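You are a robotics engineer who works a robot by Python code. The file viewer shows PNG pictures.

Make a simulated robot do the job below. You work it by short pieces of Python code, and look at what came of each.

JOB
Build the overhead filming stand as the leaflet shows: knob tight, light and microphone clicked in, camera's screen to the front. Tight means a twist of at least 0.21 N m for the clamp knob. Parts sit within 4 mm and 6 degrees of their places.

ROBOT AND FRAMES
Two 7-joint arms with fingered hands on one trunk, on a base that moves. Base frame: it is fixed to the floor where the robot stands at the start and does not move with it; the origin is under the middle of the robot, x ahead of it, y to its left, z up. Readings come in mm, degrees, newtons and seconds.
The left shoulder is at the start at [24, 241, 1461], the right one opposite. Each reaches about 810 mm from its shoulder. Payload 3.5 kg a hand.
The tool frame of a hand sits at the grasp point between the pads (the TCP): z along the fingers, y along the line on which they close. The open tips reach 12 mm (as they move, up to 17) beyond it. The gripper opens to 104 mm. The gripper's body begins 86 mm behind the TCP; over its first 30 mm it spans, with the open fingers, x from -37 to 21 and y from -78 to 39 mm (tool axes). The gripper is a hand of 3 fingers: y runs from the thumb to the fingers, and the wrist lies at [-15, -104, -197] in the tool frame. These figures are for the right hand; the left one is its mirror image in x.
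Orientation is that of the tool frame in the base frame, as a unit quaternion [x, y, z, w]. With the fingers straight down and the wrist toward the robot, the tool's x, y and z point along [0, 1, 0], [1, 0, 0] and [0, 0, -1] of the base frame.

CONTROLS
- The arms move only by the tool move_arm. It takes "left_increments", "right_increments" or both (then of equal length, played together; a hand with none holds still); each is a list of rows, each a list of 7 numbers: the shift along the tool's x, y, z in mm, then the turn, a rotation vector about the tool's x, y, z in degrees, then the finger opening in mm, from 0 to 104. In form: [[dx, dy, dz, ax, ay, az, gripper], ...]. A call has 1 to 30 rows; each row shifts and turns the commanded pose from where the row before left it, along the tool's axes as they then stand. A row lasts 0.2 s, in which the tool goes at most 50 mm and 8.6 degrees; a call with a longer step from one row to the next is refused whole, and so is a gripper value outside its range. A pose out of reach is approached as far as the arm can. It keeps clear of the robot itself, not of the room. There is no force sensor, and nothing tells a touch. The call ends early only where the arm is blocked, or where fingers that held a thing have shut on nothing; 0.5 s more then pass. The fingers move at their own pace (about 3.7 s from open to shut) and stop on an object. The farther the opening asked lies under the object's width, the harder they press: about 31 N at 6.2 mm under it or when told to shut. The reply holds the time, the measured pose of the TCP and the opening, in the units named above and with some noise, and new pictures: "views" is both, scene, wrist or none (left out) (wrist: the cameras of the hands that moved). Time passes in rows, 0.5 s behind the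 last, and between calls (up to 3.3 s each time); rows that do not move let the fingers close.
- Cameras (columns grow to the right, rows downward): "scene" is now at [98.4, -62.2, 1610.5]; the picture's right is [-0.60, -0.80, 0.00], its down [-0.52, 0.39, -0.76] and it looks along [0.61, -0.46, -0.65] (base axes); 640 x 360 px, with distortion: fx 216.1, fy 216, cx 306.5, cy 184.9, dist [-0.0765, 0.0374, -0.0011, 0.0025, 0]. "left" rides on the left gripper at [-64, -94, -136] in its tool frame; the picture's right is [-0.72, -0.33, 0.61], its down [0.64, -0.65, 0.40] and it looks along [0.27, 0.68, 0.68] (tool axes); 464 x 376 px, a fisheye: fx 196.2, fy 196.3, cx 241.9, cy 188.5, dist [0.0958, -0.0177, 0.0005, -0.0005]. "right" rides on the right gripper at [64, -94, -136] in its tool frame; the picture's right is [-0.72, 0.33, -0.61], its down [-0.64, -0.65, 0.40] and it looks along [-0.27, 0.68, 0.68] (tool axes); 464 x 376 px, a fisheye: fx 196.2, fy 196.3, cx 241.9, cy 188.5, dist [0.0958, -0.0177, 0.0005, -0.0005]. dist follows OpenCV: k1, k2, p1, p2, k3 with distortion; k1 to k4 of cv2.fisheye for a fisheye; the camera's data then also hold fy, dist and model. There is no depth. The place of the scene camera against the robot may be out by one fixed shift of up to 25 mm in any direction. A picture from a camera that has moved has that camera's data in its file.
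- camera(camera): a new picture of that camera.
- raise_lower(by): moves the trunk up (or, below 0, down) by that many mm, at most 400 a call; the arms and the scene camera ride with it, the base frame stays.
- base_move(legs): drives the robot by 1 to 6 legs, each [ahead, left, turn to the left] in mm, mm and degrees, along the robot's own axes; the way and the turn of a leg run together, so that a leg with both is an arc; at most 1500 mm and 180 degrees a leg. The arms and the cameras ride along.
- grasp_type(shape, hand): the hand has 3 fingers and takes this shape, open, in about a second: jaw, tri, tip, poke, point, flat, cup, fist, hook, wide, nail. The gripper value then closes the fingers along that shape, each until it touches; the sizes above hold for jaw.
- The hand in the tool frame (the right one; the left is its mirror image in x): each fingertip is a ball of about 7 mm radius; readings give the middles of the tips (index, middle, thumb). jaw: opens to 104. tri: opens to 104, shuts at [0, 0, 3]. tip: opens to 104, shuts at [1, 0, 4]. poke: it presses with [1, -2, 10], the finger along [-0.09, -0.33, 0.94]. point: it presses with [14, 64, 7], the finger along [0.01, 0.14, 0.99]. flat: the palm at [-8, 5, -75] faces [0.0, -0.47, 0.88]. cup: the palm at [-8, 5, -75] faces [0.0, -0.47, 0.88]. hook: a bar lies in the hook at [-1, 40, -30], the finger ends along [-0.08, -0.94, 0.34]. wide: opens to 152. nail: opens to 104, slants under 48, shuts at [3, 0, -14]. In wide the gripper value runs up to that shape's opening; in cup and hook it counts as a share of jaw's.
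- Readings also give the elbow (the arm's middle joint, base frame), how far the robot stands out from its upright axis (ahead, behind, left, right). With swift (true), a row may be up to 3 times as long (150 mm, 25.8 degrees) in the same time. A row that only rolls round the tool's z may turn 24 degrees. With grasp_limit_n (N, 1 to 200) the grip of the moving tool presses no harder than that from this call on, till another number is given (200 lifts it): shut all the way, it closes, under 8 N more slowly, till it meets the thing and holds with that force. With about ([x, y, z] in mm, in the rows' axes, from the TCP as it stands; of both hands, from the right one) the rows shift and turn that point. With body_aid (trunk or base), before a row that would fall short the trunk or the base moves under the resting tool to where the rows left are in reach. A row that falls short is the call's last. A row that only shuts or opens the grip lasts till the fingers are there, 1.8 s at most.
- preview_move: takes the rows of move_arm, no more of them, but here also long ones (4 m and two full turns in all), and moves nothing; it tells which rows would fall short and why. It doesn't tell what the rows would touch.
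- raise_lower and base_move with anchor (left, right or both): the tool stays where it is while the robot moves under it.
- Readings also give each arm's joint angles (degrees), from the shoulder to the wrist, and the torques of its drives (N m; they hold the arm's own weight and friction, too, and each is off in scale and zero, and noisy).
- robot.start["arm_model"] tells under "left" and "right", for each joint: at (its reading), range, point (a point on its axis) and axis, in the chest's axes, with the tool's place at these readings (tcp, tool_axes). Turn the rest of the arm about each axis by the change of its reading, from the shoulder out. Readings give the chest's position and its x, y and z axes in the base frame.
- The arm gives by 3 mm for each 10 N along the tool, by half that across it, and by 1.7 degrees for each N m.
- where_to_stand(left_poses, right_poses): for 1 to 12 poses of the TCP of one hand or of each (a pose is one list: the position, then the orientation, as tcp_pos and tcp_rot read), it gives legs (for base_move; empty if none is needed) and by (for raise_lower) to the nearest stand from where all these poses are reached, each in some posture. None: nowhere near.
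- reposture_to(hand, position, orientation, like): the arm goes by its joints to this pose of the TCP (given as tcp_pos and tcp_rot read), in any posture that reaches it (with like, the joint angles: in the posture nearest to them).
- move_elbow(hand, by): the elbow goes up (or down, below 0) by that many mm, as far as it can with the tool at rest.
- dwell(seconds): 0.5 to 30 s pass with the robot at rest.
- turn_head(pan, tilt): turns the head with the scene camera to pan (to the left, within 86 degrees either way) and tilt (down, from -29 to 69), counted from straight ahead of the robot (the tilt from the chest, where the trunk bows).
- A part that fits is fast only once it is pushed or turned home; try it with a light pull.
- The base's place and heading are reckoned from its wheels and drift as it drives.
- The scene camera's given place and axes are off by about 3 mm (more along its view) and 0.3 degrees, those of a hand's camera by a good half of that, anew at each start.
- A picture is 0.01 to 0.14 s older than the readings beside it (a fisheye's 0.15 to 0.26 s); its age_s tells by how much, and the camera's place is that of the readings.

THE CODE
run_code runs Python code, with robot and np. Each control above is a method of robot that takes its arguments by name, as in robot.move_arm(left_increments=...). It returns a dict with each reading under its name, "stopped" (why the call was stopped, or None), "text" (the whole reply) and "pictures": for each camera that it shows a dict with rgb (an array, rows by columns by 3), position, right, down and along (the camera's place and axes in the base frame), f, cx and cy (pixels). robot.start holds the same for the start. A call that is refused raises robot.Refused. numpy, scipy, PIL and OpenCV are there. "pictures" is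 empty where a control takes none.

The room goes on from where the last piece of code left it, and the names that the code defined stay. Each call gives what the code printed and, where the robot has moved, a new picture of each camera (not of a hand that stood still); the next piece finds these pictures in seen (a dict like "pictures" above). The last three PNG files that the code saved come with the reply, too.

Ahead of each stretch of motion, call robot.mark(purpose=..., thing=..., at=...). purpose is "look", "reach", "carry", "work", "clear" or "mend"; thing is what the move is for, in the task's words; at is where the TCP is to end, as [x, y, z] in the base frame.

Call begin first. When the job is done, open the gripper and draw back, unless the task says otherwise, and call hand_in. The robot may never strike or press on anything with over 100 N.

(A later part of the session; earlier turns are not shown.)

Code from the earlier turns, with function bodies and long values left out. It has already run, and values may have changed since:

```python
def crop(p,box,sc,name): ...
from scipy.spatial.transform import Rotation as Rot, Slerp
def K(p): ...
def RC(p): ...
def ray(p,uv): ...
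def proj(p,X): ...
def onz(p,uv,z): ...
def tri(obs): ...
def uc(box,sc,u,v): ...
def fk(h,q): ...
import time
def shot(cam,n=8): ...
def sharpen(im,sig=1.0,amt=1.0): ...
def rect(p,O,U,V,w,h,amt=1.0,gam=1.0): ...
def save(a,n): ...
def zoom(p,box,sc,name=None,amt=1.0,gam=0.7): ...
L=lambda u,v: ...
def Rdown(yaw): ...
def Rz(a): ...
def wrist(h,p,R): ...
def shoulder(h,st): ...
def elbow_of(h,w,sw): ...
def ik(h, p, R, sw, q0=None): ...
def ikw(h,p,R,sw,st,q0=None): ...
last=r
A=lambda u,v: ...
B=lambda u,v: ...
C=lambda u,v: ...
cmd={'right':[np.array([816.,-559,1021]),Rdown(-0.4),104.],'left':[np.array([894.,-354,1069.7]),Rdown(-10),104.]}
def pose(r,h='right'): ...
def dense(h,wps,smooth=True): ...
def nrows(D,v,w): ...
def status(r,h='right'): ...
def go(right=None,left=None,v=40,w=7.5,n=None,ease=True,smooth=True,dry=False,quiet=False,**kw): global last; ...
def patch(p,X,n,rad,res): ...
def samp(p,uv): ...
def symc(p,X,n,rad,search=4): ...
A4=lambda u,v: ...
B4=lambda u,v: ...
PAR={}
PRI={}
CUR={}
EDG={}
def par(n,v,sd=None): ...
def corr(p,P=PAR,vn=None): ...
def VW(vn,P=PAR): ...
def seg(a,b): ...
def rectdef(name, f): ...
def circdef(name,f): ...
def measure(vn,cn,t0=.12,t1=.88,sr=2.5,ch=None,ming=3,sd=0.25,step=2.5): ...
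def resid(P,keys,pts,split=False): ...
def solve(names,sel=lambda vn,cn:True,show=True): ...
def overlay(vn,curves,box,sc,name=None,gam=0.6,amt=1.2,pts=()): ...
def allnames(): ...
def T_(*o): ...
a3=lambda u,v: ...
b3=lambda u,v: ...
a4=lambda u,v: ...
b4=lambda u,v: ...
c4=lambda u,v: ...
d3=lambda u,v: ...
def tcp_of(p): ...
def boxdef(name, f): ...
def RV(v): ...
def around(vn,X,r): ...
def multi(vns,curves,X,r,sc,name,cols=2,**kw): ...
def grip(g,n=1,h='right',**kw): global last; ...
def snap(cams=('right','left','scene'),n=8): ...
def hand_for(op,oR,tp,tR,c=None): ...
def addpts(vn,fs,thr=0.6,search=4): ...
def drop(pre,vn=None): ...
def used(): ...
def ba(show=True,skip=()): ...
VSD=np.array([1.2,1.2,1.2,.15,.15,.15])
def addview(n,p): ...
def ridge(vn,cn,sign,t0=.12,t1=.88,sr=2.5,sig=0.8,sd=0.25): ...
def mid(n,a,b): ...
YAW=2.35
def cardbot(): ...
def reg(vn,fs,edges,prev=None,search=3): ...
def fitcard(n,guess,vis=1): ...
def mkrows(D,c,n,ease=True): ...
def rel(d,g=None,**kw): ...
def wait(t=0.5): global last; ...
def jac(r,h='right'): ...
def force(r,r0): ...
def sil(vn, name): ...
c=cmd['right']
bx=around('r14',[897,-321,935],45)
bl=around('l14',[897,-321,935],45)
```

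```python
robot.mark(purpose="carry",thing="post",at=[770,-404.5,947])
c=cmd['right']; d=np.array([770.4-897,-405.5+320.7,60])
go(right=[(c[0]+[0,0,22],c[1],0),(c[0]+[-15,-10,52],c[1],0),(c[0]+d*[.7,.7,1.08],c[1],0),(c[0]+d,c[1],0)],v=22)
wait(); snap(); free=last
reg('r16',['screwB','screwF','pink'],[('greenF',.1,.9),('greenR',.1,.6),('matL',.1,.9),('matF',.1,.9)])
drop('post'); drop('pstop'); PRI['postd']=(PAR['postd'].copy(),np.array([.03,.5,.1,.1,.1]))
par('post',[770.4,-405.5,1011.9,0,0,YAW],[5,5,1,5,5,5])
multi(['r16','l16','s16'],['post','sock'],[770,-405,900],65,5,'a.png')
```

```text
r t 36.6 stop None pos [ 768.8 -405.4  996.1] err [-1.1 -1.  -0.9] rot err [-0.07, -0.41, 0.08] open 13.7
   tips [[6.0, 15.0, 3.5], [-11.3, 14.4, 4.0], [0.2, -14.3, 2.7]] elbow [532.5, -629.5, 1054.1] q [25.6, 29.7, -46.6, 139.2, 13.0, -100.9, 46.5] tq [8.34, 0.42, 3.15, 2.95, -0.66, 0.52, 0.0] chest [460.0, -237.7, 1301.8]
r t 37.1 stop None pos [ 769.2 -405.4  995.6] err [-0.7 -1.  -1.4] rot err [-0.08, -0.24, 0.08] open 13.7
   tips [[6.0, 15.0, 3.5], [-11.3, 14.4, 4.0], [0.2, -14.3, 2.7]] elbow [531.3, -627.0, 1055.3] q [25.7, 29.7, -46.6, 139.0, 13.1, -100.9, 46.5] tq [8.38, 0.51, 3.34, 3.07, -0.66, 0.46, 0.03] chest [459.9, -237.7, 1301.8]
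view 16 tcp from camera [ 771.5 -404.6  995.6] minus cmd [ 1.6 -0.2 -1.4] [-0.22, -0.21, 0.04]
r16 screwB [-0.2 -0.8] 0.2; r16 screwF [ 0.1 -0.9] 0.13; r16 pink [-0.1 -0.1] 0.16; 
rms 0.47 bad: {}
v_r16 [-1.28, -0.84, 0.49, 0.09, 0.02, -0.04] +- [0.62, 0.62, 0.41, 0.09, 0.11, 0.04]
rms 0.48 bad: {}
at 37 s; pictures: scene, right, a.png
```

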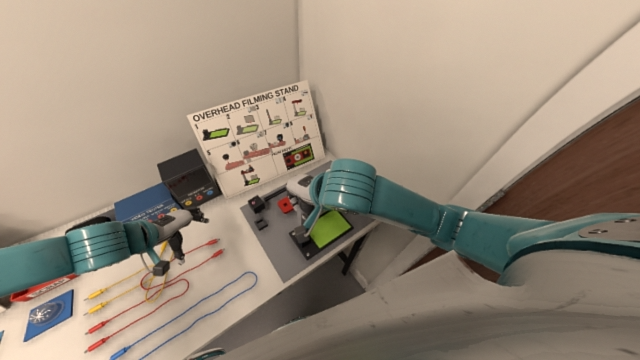

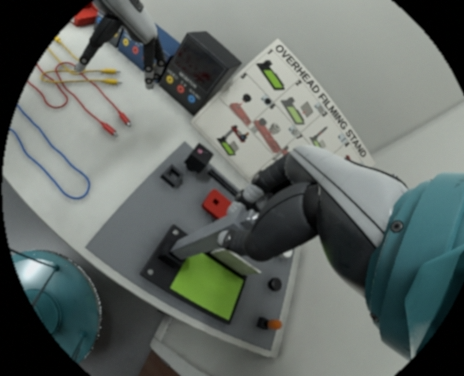

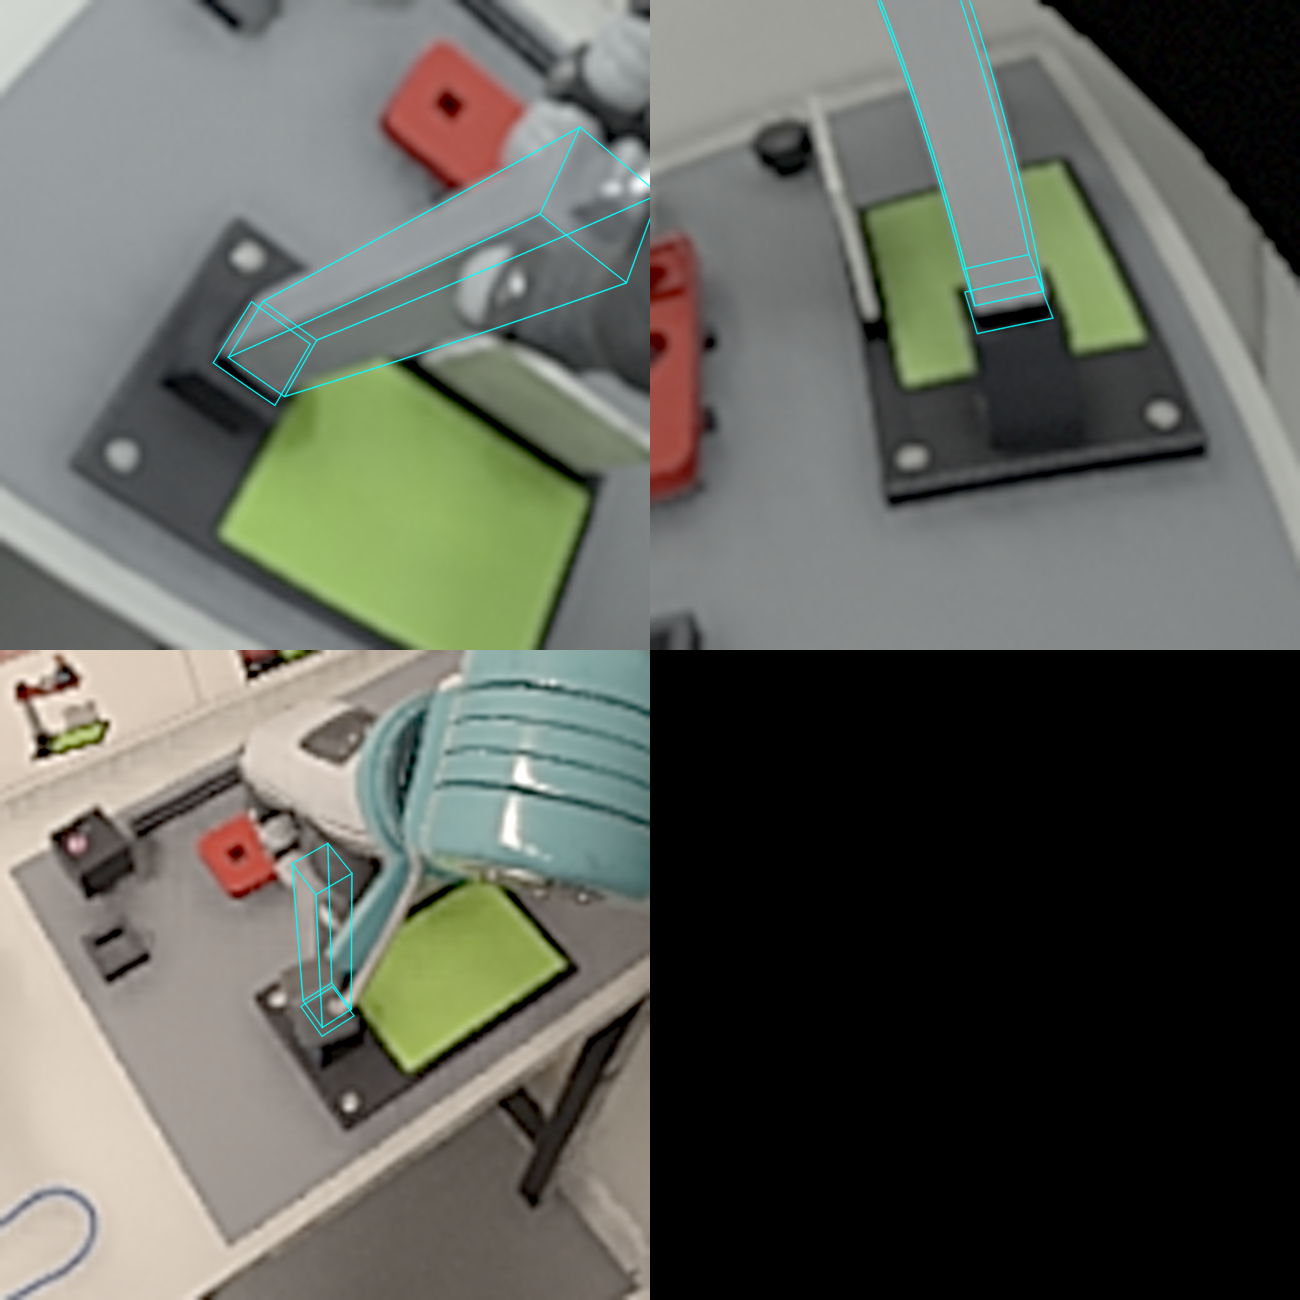

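```python
PRI['v_r7']=(np.zeros(6),VSD*3)
addpts('l16',['screwB','screwF','sq','pink']); measure('l16','greenF',ming=10); measure('l16','matL',.1,.95,ming=10)
for vn in ['r8','r10','r12','r13']:
    for e in 'FBLR': measure(vn,'sock'+e,.2,.8,sr=2,ming=2)
drop('p_screwB','r12')
par('socko',16,2); rectdef('socko',lambda P:(*P['sock'][:3],P['green'][3],P['socko'][0],P['socko'][0]))
t=time.time(); ba(skip=('card','post'),show=['m_right','m_left','green','sock','slot','v_r16','v_l16','p_screwB','p_screwF']); print(time.time()-t)
def postbot(): return PAR['post'][:3]+RV(PAR['post'][3:])@[0,0,-PAR['postd'][1]]
for it in range(2):
    measure('r16','postVBL',.3,.95,sr=1.5,ming=3); measure('r16','postVFR',.5,.95,sr=1.5,ming=3); measure('r16','postVFL',.03,.95,sr=1.5,ming=3)
    for e in 'FL': measure('r16','postU'+e,.2,.8,sr=2)
    for e in sil('l16','post'): measure('l16',e,.3,.9,sr=2,ming=2)
    measure('l16','postUL',.25,.75,sr=2)
    solve(['post','postd'],lambda v,c:c.startswith('post'))
print(postbot())
multi(['r16','l16'],['post','sockF','sockL','sockR','sockB'],[770,-405,875],32,10,'a.png',gam=.5)
multi(['r13','r3'],['sock'],[770,-405,845],40,8,'b.png',gam=.45)
```

```text
l16 screwB [ 0.3 -0.4] 0.05; l16 screwF [ 0.3 -0.2] 0.08; l16 sq [ 0.5 -0.3] 0.19; l16 pink [ 0.8 -0.3] 0.33; 
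m_right [-0.33, 0.08, -4.48, -0.07, 0.03, 0.05, 0.2] +- [1.2, 1.18, 1.5, 0.09, 0.08, 0.09, 0.14]
m_left [1.38, -0.73, 3.45, -0.08, 0.07, 0.05, 0.18] +- [1.2, 1.17, 1.59, 0.09, 0.1, 0.1, 0.17]
p_screwB [809.83, -391.63, 812.66] +- [1.28, 1.15, 1.47]
p_screwF [729.99, -395.04, 812.78] +- [1.32, 1.17, 1.47]
green [771.33, -495.55, 811.15, 2.39, 41.17, 62.1] +- [1.34, 1.21, 1.48, 0.11, 0.11, 0.16]
slot [819.3, -503.0, 823.57, 3.11, 41.15] +- [1.32, 1.21, 1.5, 0.08, 0.18]
sock [770.44, -405.38, 853.91, 11.33] +- [1.3, 1.15, 1.48, 0.05]
v_r16 [-0.87, -0.66, 0.52, 0.07, 0.0, 0.01] +- [0.71, 0.71, 0.55, 0.1, 0.11, 0.06]
v_l16 [0.5, 0.39, 0.62, 0.03, 0.02, -0.0] +- [0.83, 0.69, 0.79, 0.12, 0.1, 0.09]
rms 0.54 bad: {('l2', 'matL'): 0.2, ('s4', 'matB'): -0.1, ('l4', 'matB'): 0.2, ('r7', 'slotL'): 0.9, ('r12', 'sockR'): 0.6, ('r13', 'sockR'): -0.1}
14.766347885131836
post [773.19, -407.44, 1010.94, 1.49, 1.07, -0.88] +- [0.4, 0.27, 0.5, 0.15, 0.21, 0.33]
postd [9.94, 150.24, 5.0, 9.5, 22.73] +- [0.03, 0.45, 0.1, 0.1, 0.1]
rms 0.87 bad: {('r16', 'postVFR'): 0.4}
post [772.75, -407.11, 1010.93, 1.38, 0.93, -0.68] +- [0.33, 0.23, 0.49, 0.13, 0.17, 0.31]
postd [9.91, 150.25, 5.0, 9.5, 22.73] +- [0.03, 0.45, 0.1, 0.1, 0.1]
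rms 0.89 bad: {}
[ 770.3 -403.5  860.7]
at 37 s; pictures: a.png, b.png
```

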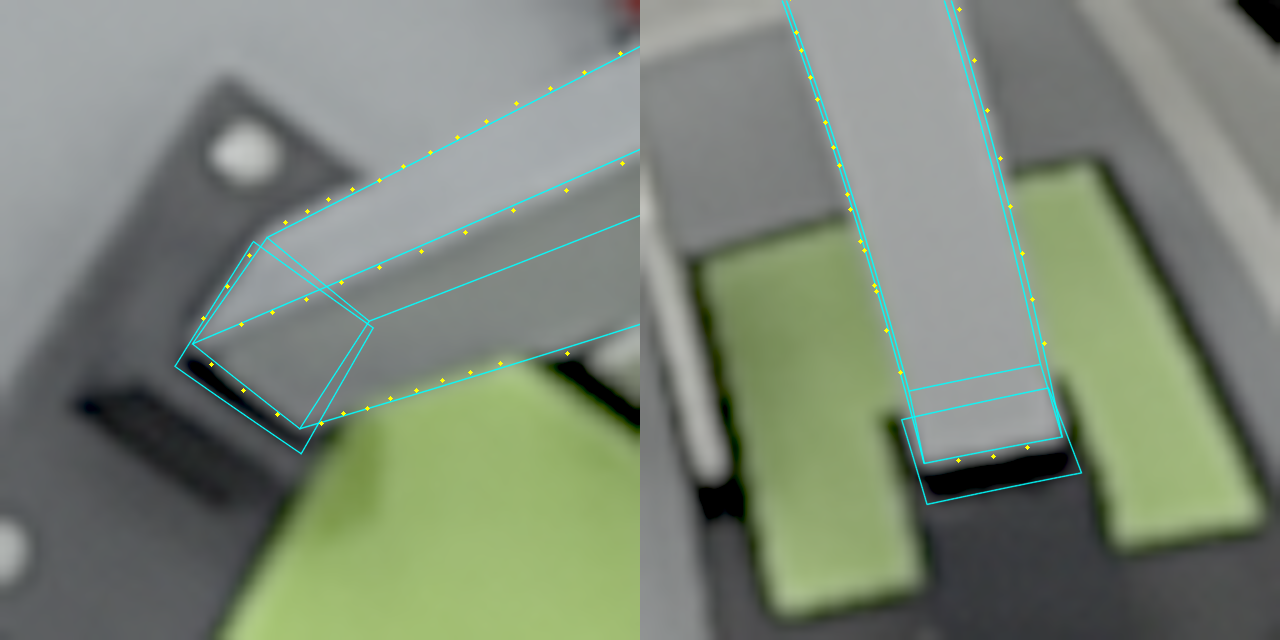

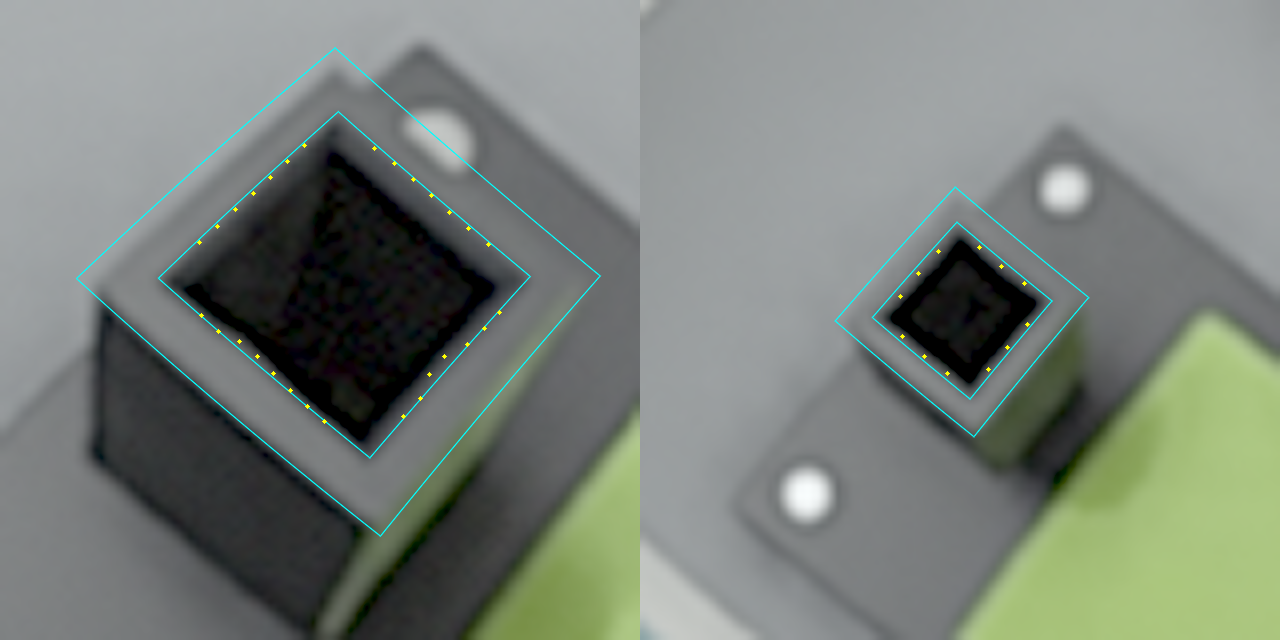

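```python
reg('r15',['screwB','sq'],[('matL',.3,.95),('matB',.02,.07),('greenB',.03,.17),('greenL',.7,.95)])
def fitpost(n,guess,pri,low=.95,ll=(.3,.9)):
    drop('post'); par('post',guess,pri); r='r%d'%n; l='l%d'%n
    for it in range(2):
        measure(r,'postVBL',.15,low,sr=1.5,ming=5,sd=.35); measure(r,'postVFR',.5,low,sr=1.5,ming=5,sd=.35); measure(r,'postVFL',.03,low,sr=1.5,ming=3,sd=.35)
        if low>.9:
            for e in 'FL': measure(r,'postU'+e,.2,.8,sr=2)
            measure(l,'postUL',.25,.75,sr=2)
        drop('postV',l)
        for e in sil(l,'post'): measure(l,e,*ll,sr=2,ming=2,sd=.35)
        for k_ in EDG:
            if k_[1].startswith('postV'): EDG[k_][0][:,5]*=.5
        solve(['post'],lambda v,c:c.startswith('post'),show=it==1)
    print('foot',postbot())
fitpost(15,[897,-320.7,952.3,0,0,YAW],[1,1,.3,1,1,4],low=.85,ll=(.25,.8)); P15=PAR['post'].copy()
def carry(o,va,vb):
    a,b=VW(va),VW(vb); D=RC(b)@RC(a).T
    return np.r_[b['position']+D@(o[:3]-a['position']),Rot.from_matrix(D@RV(o[3:])).as_rotvec(degrees=True)]
i1=overlay('r15',['post'],(160,190,270,280),6)
g=carry(P15,'r15','r16'); print(g)
fitpost(16,g,[.6,.6,.5,3,3,3])
save(np.vstack([np.hstack([i1,overlay('r16',['post'],(160,190,270,280),6)]),np.hstack([overlay(v,[],(160,190,270,280),6) for v in['r15','r16']])]),'a.png')
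```

```text
r15 screwB [-0.6 -0.2] 0.24; r15 sq [-0.3 -0.2] 0.11; 
rms 0.42 bad: {}
v_r15 [0.26, -0.75, -0.66, -0.0, -0.03, -0.01] +- [0.61, 0.57, 0.42, 0.12, 0.1, 0.07]
rms 0.43 bad: {}
rms 0.84 bad: {}
post [896.05, -319.61, 952.3, 0.23, 0.06, 0.44] +- [0.45, 0.33, 0.3, 0.25, 0.32, 0.48]
rms 0.89 bad: {}
foot [ 895.9 -319.   802.1]
[ 770.2 -405.4 1011.5    0.3    0.2    0.5]
rms 0.74 bad: {}
post [771.32, -406.19, 1010.87, 1.0, 0.16, 0.41] +- [0.36, 0.25, 0.23, 0.13, 0.18, 0.4]
rms 0.78 bad: {('r16', 'postVFR'): 0.1}
foot [ 770.9 -403.6  860.6]
at 37 s; pictures: a.png
```

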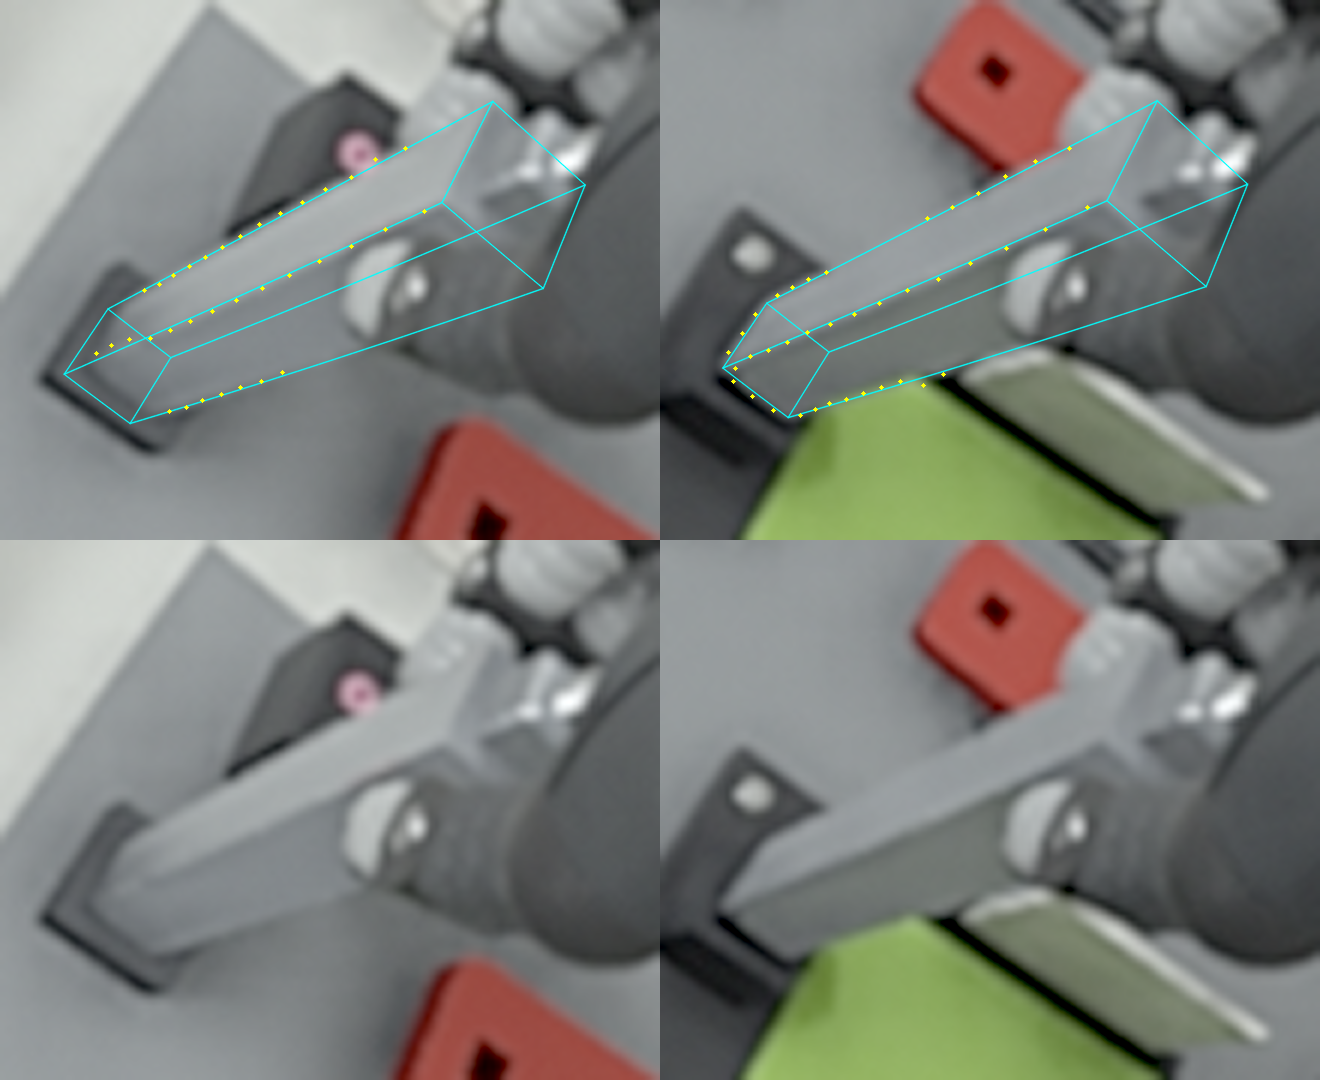

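```python
P16=PAR['post'].copy()
w=hand_for([770.7,-403.6,860.6],RV([0.9,0.25,0.5]),[770.4,-405.4,855.5],Rz(YAW))
go(right=[(*w,0)],v=3); wait(); snap()
RE=[('greenF',.1,.9),('greenR',.1,.6),('matL',.1,.9),('matF',.1,.9)]
reg('r17',['screwB','screwF','pink','sq'],RE)
fitpost(17,carry(P16,'r16','r17'),[.5,.5,.3,3,3,3])
multi(['r17','l17'],['post','sockF','sockL','sockR','sockB'],[770,-405,870],32,10,'a.png',gam=.5)
```

```text
r t 38.2 stop None pos [ 768.5 -404.7  990.7] err [-0.5 -0.6 -1.2] rot err [-0.06, -0.24, 0.01] open 13.8
   tips [[4.9, 14.8, 3.9], [-12.1, 14.0, 3.9], [0.2, -14.3, 2.7]] elbow [533.8, -630.9, 1056.2] q [25.3, 30.5, -47.4, 138.7, 12.8, -99.2, 45.2] tq [7.5, 1.23, 3.25, 3.44, -0.76, 0.52, 0.06] chest [459.9, -237.7, 1301.8]
r t 38.7 stop None pos [ 768.4 -404.6  990.7] err [-0.6 -0.5 -1.2] rot err [0.1, -0.23, 0.01] open 13.8
   tips [[4.9, 14.8, 3.9], [-12.1, 14.0, 3.9], [0.2, -14.3, 2.7]] elbow [533.8, -630.9, 1056.2] q [25.3, 30.5, -47.4, 138.7, 12.8, -99.2, 45.2] tq [7.97, 0.78, 3.47, 3.24, -0.66, 0.45, 0.02] chest [459.9, -237.8, 1301.8]
view 17 tcp from camera [ 769.9 -404.2  992.3] minus cmd [ 1.  -0.1  0.4] [0.0, -0.23, -0.04]
r17 screwB [ 0.3 -0.7] 0.08; r17 screwF [-0.1 -0.5] 0.17; r17 pink [ 0.3 -0.6] 0.24; r17 sq [ 0.2 -0.7] 0.09; 
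rms 0.41 bad: {}
v_r17 [-0.34, -1.01, -1.35, 0.08, 0.05, 0.04] +- [0.58, 0.61, 0.4, 0.09, 0.1, 0.04]
rms 0.42 bad: {}
rms 0.72 bad: {}
post [770.32, -405.98, 1005.65, -0.55, -0.4, 0.68] +- [0.32, 0.22, 0.2, 0.12, 0.16, 0.43]
rms 0.64 bad: {}
foot [ 771.4 -407.4  855.4]
at 39 s; pictures: scene, right, a.png
```

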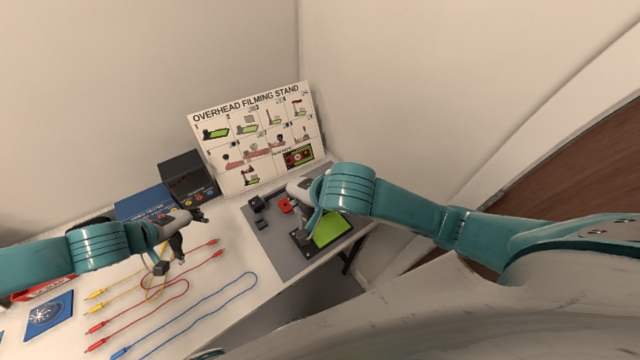

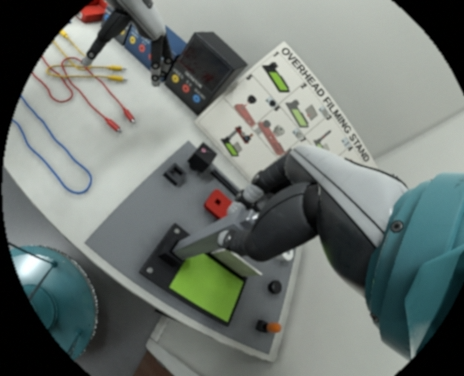

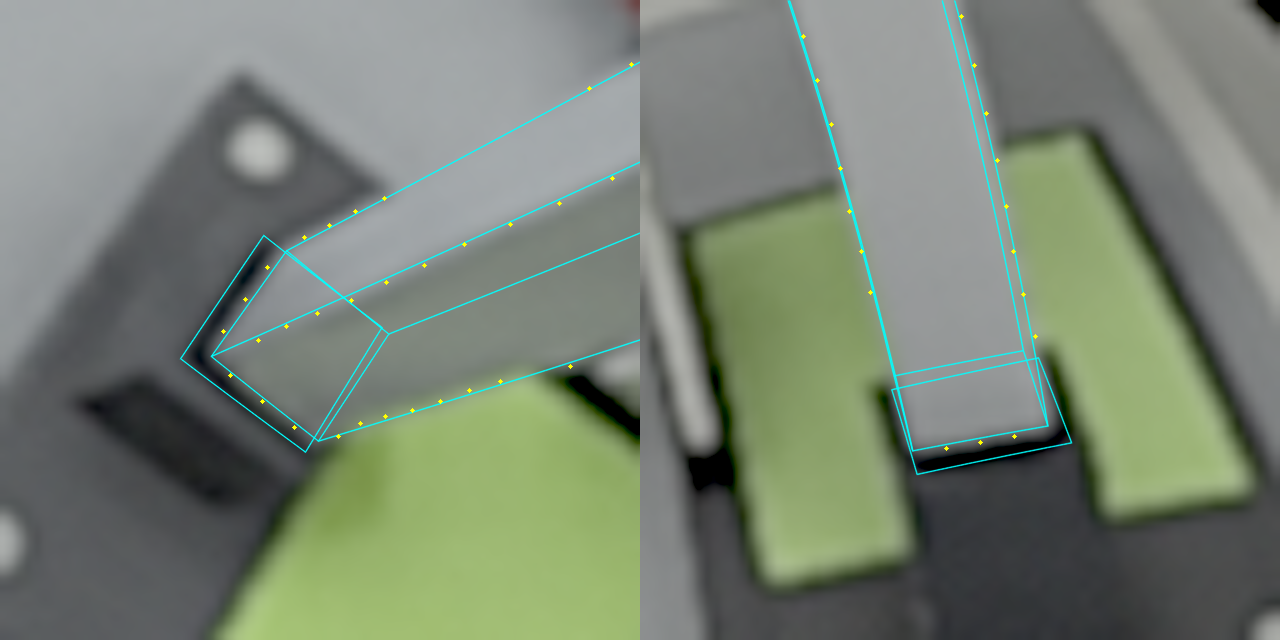

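```python
P17=PAR['post'].copy(); free=last
w=hand_for(postbot(),RV(P17[3:]),[770.4,-405.2,855.2],Rz(YAW))
go(right=[(*w,0),(w[0]+[0,0,-2],w[1],0),(w[0]+[0,0,-7],w[1],0)],v=2.5,w=1.5,ease=False); wait(); force(last,free); snap()
reg('r18',['screwB','screwF','pink','sq'],RE)
fitpost(18,carry(P17,'r17','r18'),[.5,.5,.3,3,3,3],low=.88,ll=(.3,.85))
multi(['r18','l18'],['post','sockF','sockL','sockR','sockB'],[770,-405,870],32,10,'a.png',gam=.5)
```

```text
r t 40.1 stop None pos [ 767.1 -402.4  983. ] err [-1.8  0.8 -1.7] rot err [-0.14, -0.14, -0.12] open 13.2
   tips [[5.6, 13.9, 3.2], [-12.1, 14.0, 3.9], [0.1, -15.6, 2.8]] elbow [523.9, -632.5, 1053.9] q [24.6, 31.2, -47.4, 138.0, 13.7, -96.9, 44.1] tq [7.36, 1.37, 3.13, 3.04, -0.71, 0.51, 0.03] chest [460.0, -237.8, 1301.8]
r t 40.6 stop None pos [ 767.1 -402.6  982.9] err [-1.8  0.6 -1.8] rot err [-0.14, -0.14, -0.2] open 13.2
   tips [[5.9, 14.0, 4.2], [-12.1, 14.0, 3.9], [0.1, -15.6, 2.8]] elbow [523.9, -632.5, 1053.9] q [24.6, 31.2, -47.4, 138.0, 13.7, -96.9, 44.1] tq [7.87, 1.12, 3.33, 3.18, -0.73, 0.46, 0.02] chest [459.9, -237.7, 1301.8]
   force on hand [0.1 0.2 0.7] torque [-0.03, 0.15, 0.0]
view 18 tcp from camera [ 767.9 -403.   983.7] minus cmd [-1.   0.2 -1. ] [-0.31, -0.18, -0.2]
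r18 screwB [-0.7  0.1] 0.21; r18 screwF [-1.   0.3] 0.17; r18 pink [-0.3  0.3] 0.18; r18 sq [-0.6  0. ] 0.12; 
rms 0.4 bad: {}
v_r18 [0.58, -0.85, 0.01, -0.0, -0.04, 0.12] +- [0.57, 0.6, 0.4, 0.09, 0.1, 0.04]
rms 0.4 bad: {}
rms 0.99 bad: {('l18', 'postVBR'): 0.6}
post [768.94, -405.07, 998.7, -0.3, -0.64, 2.63] +- [0.35, 0.24, 0.3, 0.16, 0.22, 0.45]
rms 0.99 bad: {('l18', 'postVBR'): 0.7}
foot [ 770.6 -405.8  848.5]
at 41 s; pictures: scene, right, a.png
```

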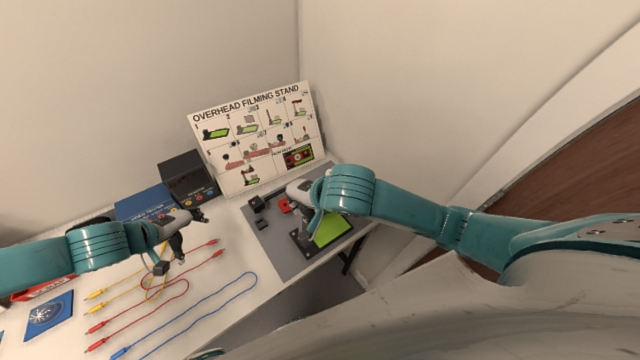

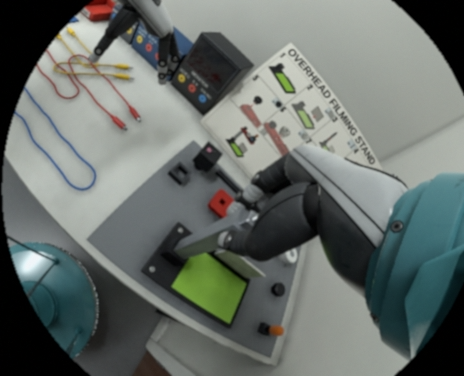

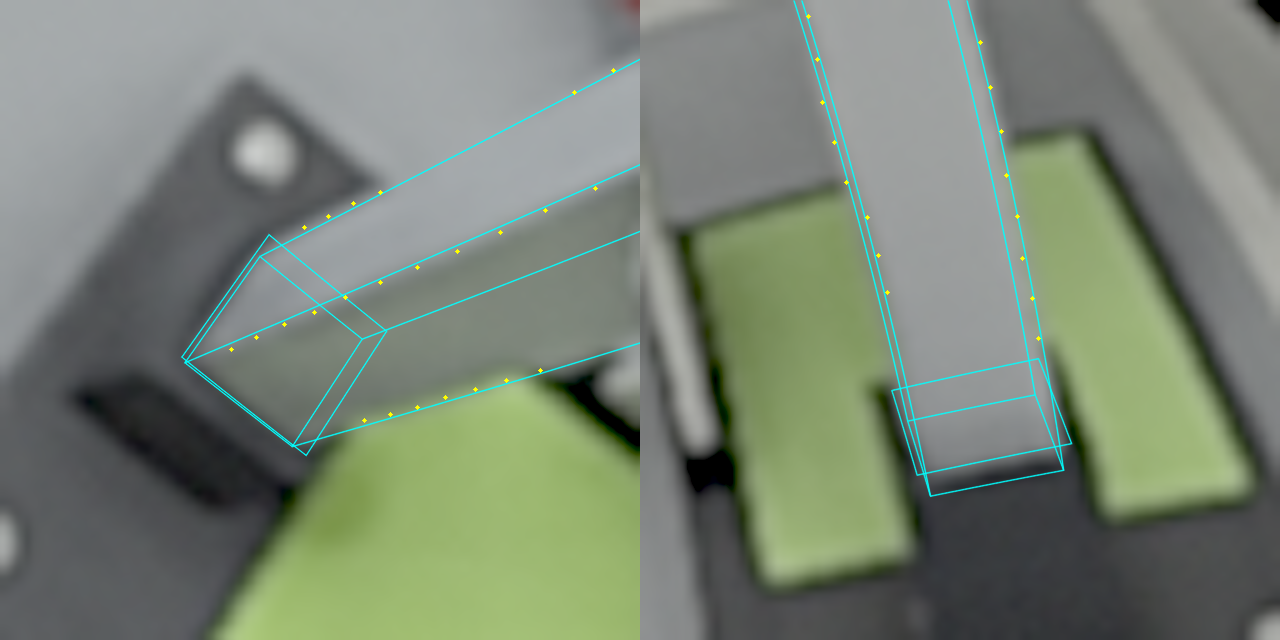

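```python
free=last; c=cmd['right']
go(right=[(c[0]+[1.2,-.2,-6],c[1],0),(c[0]+[1.2,-.2,-32],c[1],0)],v=6); f=force(last,free)
for i in range(3):
    if pose(last)[0][2]-cmd['right'][0][2]>1.3 or f[2]>7: break
    rel([0,0,-4],v=2.5); f=force(last,free)
wait(); force(last,free); P18=PAR['post'].copy(); snap()
reg('r19',['screwB','screwF','pink','sq'],RE)
print(carry(P18,'r18','r19'))
fitpost(19,carry(P18,'r18','r19'),[.5,.5,.3,3,3,3],low=.68,ll=(.1,.62))
multi(['r19','l19'],['post','sockF','sockL','sockR','sockB'],[770,-405,900],55,6,'a.png',gam=.5)
```

```text
r t 42.3 stop None pos [ 769.7 -404.6  951.7] err [-0.4 -1.2 -1. ] rot err [-0.14, -0.14, -0.2] open 13.2
   tips [[5.9, 14.0, 4.2], [-12.1, 14.0, 3.9], [-0.9, -15.5, 3.2]] elbow [509.8, -633.7, 1050.3] q [21.0, 32.5, -48.9, 134.2, 10.3, -90.1, 44.1] tq [7.01, 1.73, 2.94, 3.34, -0.64, 0.48, 0.0] chest [459.9, -237.7, 1301.8]
   force on hand [1.6 0.6 1. ] torque [-0.17, 0.33, -0.08]
r t 43.1 stop None pos [ 769.7 -404.3  948.6] err [-0.4 -0.9 -0.1] rot err [-0.14, -0.14, -0.2] open 13.2
   tips [[5.9, 14.0, 4.2], [-12.1, 14.0, 3.9], [-0.9, -15.5, 3.2]] elbow [505.5, -634.5, 1051.4] q [20.7, 32.6, -49.1, 133.8, 9.9, -89.4, 44.1] tq [6.86, 1.68, 2.95, 3.19, -0.6, 0.48, -0.01] chest [459.8, -237.7, 1301.8]
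   force on hand [1.3 0.5 1.4] torque [-0.19, 0.28, -0.11]
r t 43.9 stop None pos [ 769.9 -405.1  946.3] err [-0.2 -1.7  1.6] rot err [-0.22, -0.22, -0.2] open 13.2
   tips [[5.9, 14.0, 4.2], [-12.1, 14.0, 3.9], [-0.9, -15.5, 3.2]] elbow [506.7, -633.6, 1049.9] q [20.5, 32.5, -49.2, 133.5, 9.6, -88.9, 44.1] tq [5.65, 1.83, 2.4, 2.48, -0.32, 0.42, -0.01] chest [459.5, -237.7, 1301.9]
   force on hand [1.2 0.2 4.4] torque [-0.29, 0.31, -0.16]
r t 44.4 stop None pos [ 769.9 -405.1  946.3] err [-0.2 -1.7  1.6] rot err [-0.22, -0.22, -0.2] open 13.2
   tips [[5.9, 14.0, 4.2], [-12.1, 14.0, 3.9], [-0.9, -15.5, 3.2]] elbow [506.7, -633.6, 1049.9] q [20.5, 32.6, -49.2, 133.6, 9.6, -88.9, 44.1] tq [6.28, 1.7, 2.36, 2.43, -0.29, 0.36, -0.02] chest [459.5, -237.7, 1301.8]
   force on hand [ 0.8 -0.1  3.9] torque [-0.19, 0.15, -0.14]
view 19 tcp from camera [ 770.5 -404.1  947.4] minus cmd [ 0.5 -0.7  2.7] [-0.32, -0.32, -0.12]
r19 screwB [-0.1 -0.3] 0.23; r19 screwF [-0.1 -0.2] 0.21; r19 pink [ 0.  -0.2] 0.21; skip r19 sq 1.07; 
rms 0.43 bad: {}
v_r19 [-0.2, -0.79, -0.46, 0.15, 0.01, -0.0] +- [0.5, 0.54, 0.38, 0.09, 0.11, 0.04]
rms 0.44 bad: {}
[ 770.5 -406.   961.6   -0.2   -0.7    2.6]
rms 0.87 bad: {('l19', 'postVBR'): 0.2}
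post [770.93, -406.53, 961.63, 0.48, 0.43, 2.0] +- [0.25, 0.22, 0.3, 0.2, 0.24, 0.46]
rms 0.85 bad: {}
foot [ 769.8 -405.3  811.4]
at 44 s; pictures: scene, right, a.png
```

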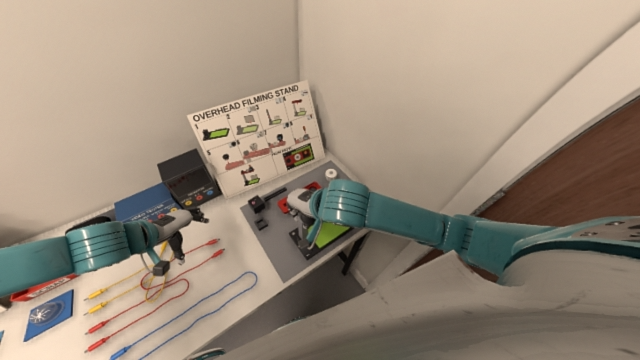

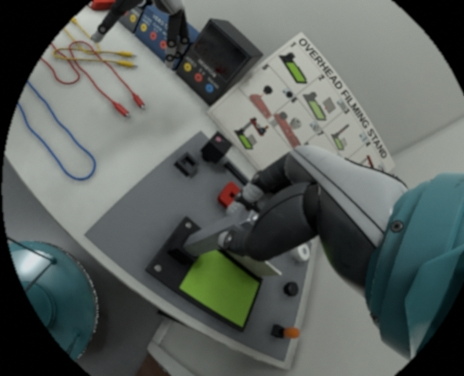

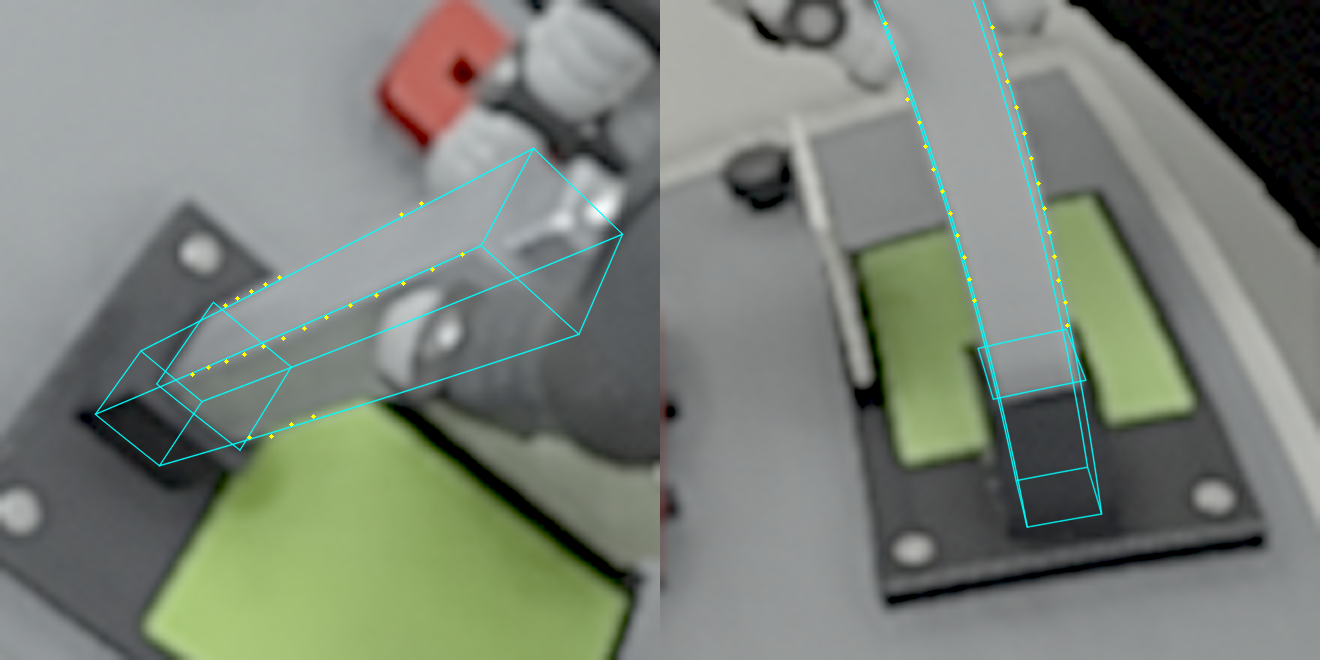

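```python
P19=PAR['post'].copy(); drop('post')
# arm: origin = centre of the square hole on the top face
par('bar',[911.2,-420,823,0,0,YAW],[5,5,5,.3,.3,3]); par('bard',[27,20,138,10,58,113,15,13,5.6],[3,3,3,2,2,2,2,2,1])
def bw(P,v): return P['bar'][:3]+np.atleast_2d(v)@RV(P['bar'][3:]).T
boxdef('bar',lambda P:(bw(P,[0,(P['bard'][1]-P['bard'][2])/2,0])[0],RV(P['bar'][3:]),P['bard'][0],(P['bard'][1]+P['bard'][2])/2,P['bard'][3]))
boxdef('barq',lambda P:(P['bar'][:3],RV(P['bar'][3:]),P['bard'][8],P['bard'][8],0))
def circ(t,r,x=0,y=0,z=0): return np.c_[x+r*np.cos(t*2*np.pi),y+r*np.sin(t*2*np.pi),z+0*t]
CUR['barh1']=lambda P,t:bw(P,circ(t,P['bard'][6],0,-P['bard'][4])); CUR['barh2']=lambda P,t:bw(P,circ(t,P['bard'][7],0,-P['bard'][5]))
RED=[1,-.5,-.5]
for it in range(2):
    for v in ['r3','r4','r5','r6','l3']:
        measure(v,'barTB',.08,.6,sr=3); measure(v,'barUF',.08,.9,sr=3,ch=[0,.5,.5]); measure(v,'barh1',0,.93,sr=2.5,ch=[1,0,0])
        if v!='r3': measure(v,'barUL',.2,.8,sr=3,ch=[0,.5,.5])
        else: measure(v,'barTL',.2,.8,sr=3)
        for e in 'FBLR': measure(v,'barqT'+e,.3,.7,sr=2,ch=[1,0,0])
    for v in ['r10','r13']:
        measure(v,'barTF',.08,.4,sr=2,ch=[1,0,0]); measure(v,'barUF',.08,.4,sr=3,ch=[0,.5,.5]); measure(v,'barTB',.08,.6,sr=3); measure(v,'barTL',.2,.8,sr=3)
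    solve(['bar','bard'],lambda v,c:c.startswith('bar'),show=it==1)
multi(['r5','r13','r3','l4'],['bar'],[913,-478,820],72,4,'a.png')
cam14=VW('r14')['position']
multi(['s14','s16','s19','s7'],[],cam14,1,1,'b.png') 
t=[]
for n in [14,16,7,5]:
    cp=VW('r%d'%n)['position']; t.append(overlay('s%d'%n,[],around('s%d'%n,cp,30),10,pts=[cp,cp+[-20,0,0],cp+[0,20,0],cp+[-40,0,0]]))
save(np.vstack([np.hstack(t[:2]),np.hstack(t[2:])]),'b.png')
```

```text
rms 1.15 bad: {('r3', 'barUF'): 0.2, ('r4', 'barUF'): -0.6, ('r5', 'barUF'): -0.4, ('r6', 'barUF'): -0.4, ('l3', 'barUF'): -0.8, ('r13', 'barUF'): 0.4, ('r13', 'barTB'): 1.1}
bar [911.1, -419.62, 822.51, 0.34, -0.4, 2.43] +- [0.05, 0.07, 0.12, 0.14, 0.15, 0.05]
bard [26.04, 20.02, 138.04, 11.63, 58.12, 113.0, 16.39, 13.0, 6.31] +- [0.04, 0.09, 3.0, 0.19, 0.11, 2.0, 0.05, 2.0, 0.04]
rms 1.05 bad: {('r3', 'barUF'): 0.2, ('r4', 'barUF'): -0.1, ('r5', 'barUF'): -0.1, ('r6', 'barUF'): -0.1, ('l3', 'barUF'): -0.8, ('r13', 'barTB'): 1.1}
at 44 s; pictures: a.png, b.png
```

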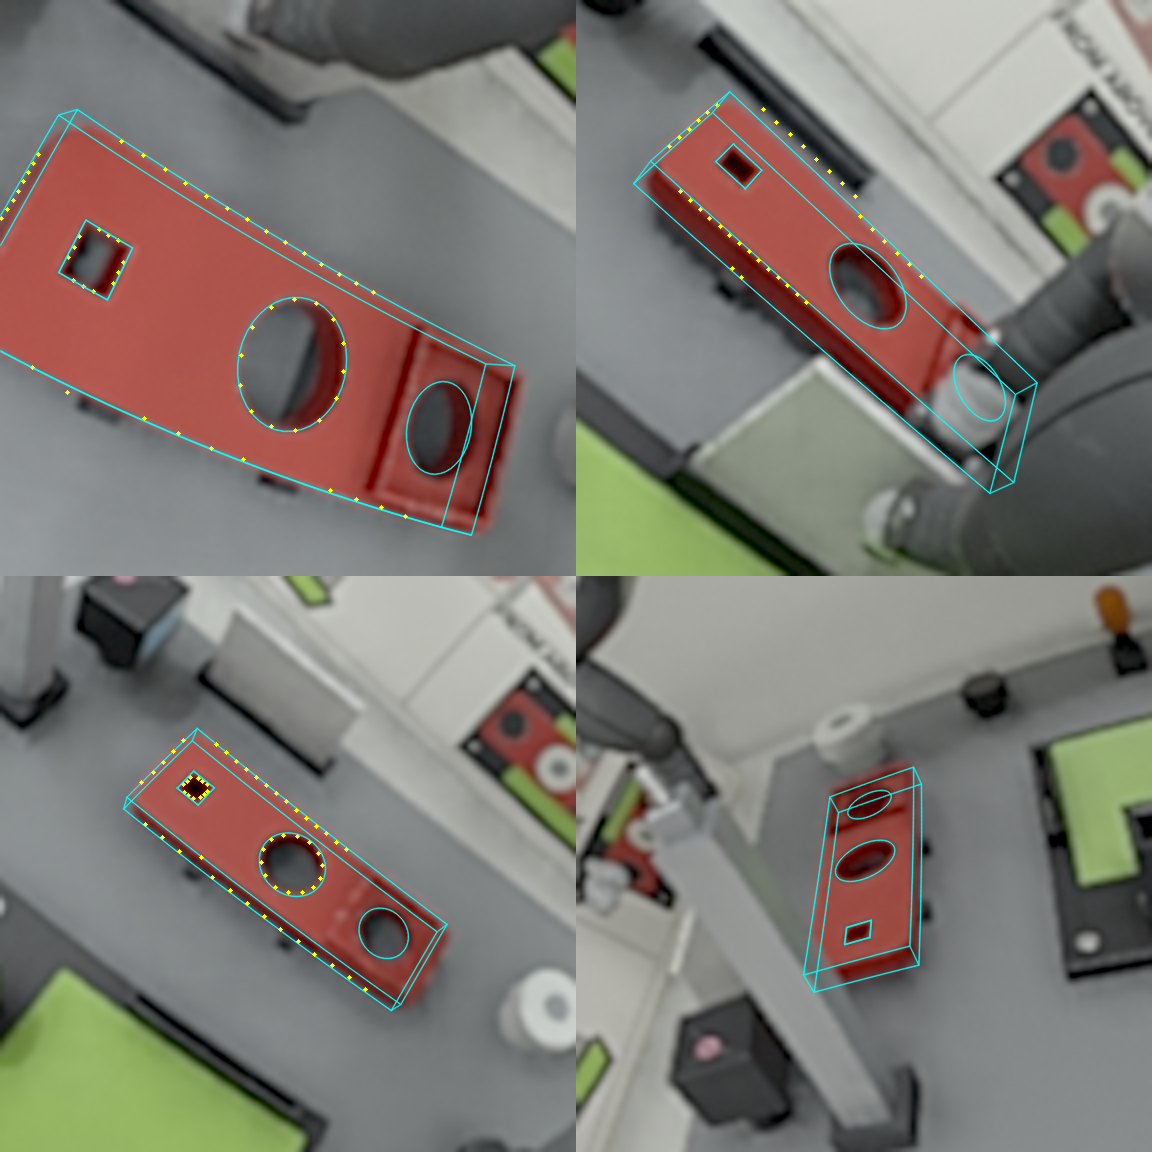

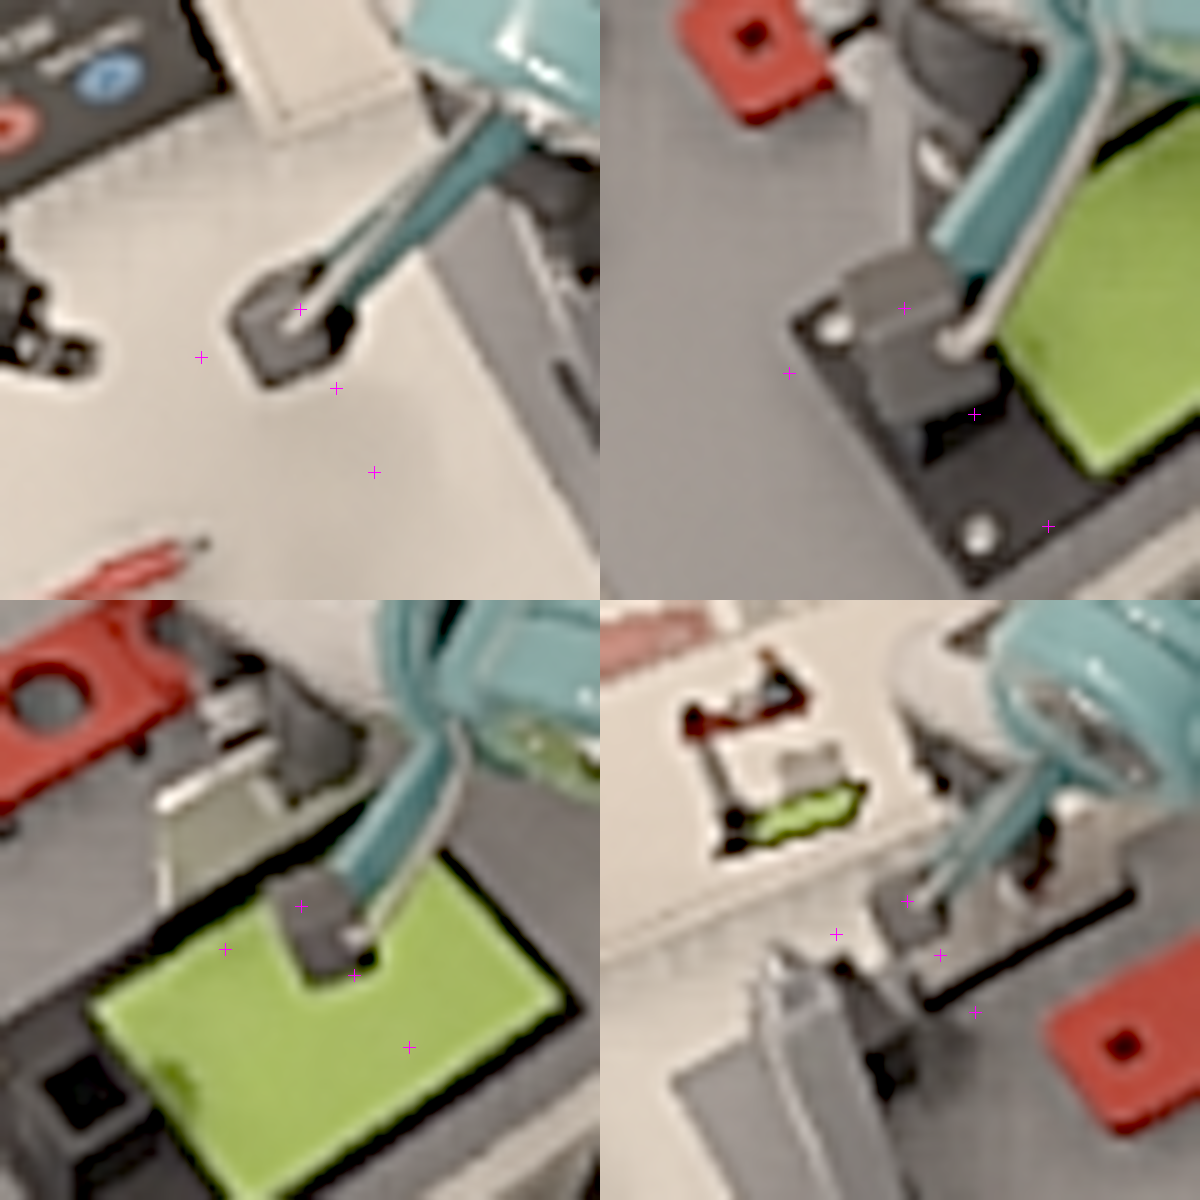

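```python
lp,lR=cmd['left'][:2]; LV=VW('l16'); LC=lR.T@(LV['position']-lp); LRC=lR.T@RC(LV)
def lview(p,R):
    q=dict(LV); M=R@LRC; q.update(position=p+R@LC,right=M[:,0],down=M[:,1],along=M[:,2]); return q
TG=np.array([[770,-405,960],[770,-405,1010],[773,-463,972],[783,-520,1010],[783,-520,1060],[770,-405,854]])
def spheres(h,p,R,op=60):
    sx=1 if h=='right' else -1
    return [(p+R@np.array([sx*a,b,c_]),r) for a,b,c_,r in[(0,op,-5,20),(0,-op,-5,18),(0,op,-45,25),(0,-50,-50,22),(0,10,-90,40),(-8,-45,-120,45),(-15,-104,-197,58),(64,-96,-139,20),(25,-95,-150,18)]]
RS=[]
for a in range(-110,71,15):
    for z in(985,1020): RS+=spheres('right',np.array([770,-405,z]),Rdown(a),30)
for z in(845,900,960,1030): RS+=spheres('right',np.array([955,-332,z]),Rdown(92),40)
for z in(820,900,1010): RS+=spheres('right',np.array([913,-470,z]),Rdown(0),45)
RS+=[(np.array([770,-405,z]),25) for z in range(810,990,20)]
RSp=np.array([x[0] for x in RS]); RSr=np.array([x[1] for x in RS])
def clear(p,R): return min(min((np.linalg.norm(RSp-c_,axis=1)-RSr-r).min(),c_[2]-r-815,1030-c_[0]-r) for c_,r in spheres('left',p,R))
def cost(x,pr=False):
    p=x[:3]; R=RV(x[3:])@lR; q=lview(p,R); uv=proj(q,TG); cl=clear(p,R); cp=q['position']
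    rr=np.hypot(uv[:,0]-242,uv[:,1]-188)
    c_=np.sum(np.maximum(22-uv[:,1],0)**2)+np.sum(np.maximum(rr-200,0)**2)+np.sum(np.maximum(270-uv[:,0],0)**2*(uv[:,1]>125))+max(50-cl,0)**2
    c_+=.03*np.sum(x[3:]**2)+.02*np.sum((cp-[850,-195,1035])**2)
    if pr: print('tcp',p,'rot',x[3:],'cam',cp,'clear',cl,'wrist',wrist('left',p,R)); print(uv)
    return c_
from scipy.optimize import minimize
best=min((minimize(cost,np.r_[lp+[40,-60,30],r0],method='Nelder-Mead',options=dict(maxiter=1500)) for r0 in([-20,-10,-10],[-10,10,-20],[-25,5,5])),key=lambda r:r.fun)
print(cost(best.x,True)); LX=best.x
go(left=[(LX[:3],RV(LX[3:])@lR,104)],dry=True)
```

```text
tcp [ 825.9 -245.5  907. ] rot [ -8.9  12.4 -37.8] cam [ 784.9 -151.6 1047.5] clear 48.34062754816179 wrist [ 875.8 -126.  1088.9]
[[241.7  86.4]
 [223.5  51.1]
 [228.8  70.5]
 [208.3  48. ]
 [193.1  21.7]
 [269.7 145.3]]
178.33986090236715
rows 7 every row is in reach
left fingertips at the last pose, as now bent (base frame): [[826.0, -304.0, 908.0], [842.0, -303.0, 902.0], [817.0, -187.0, 902.0]]
at 44 s; pictures: scene
```

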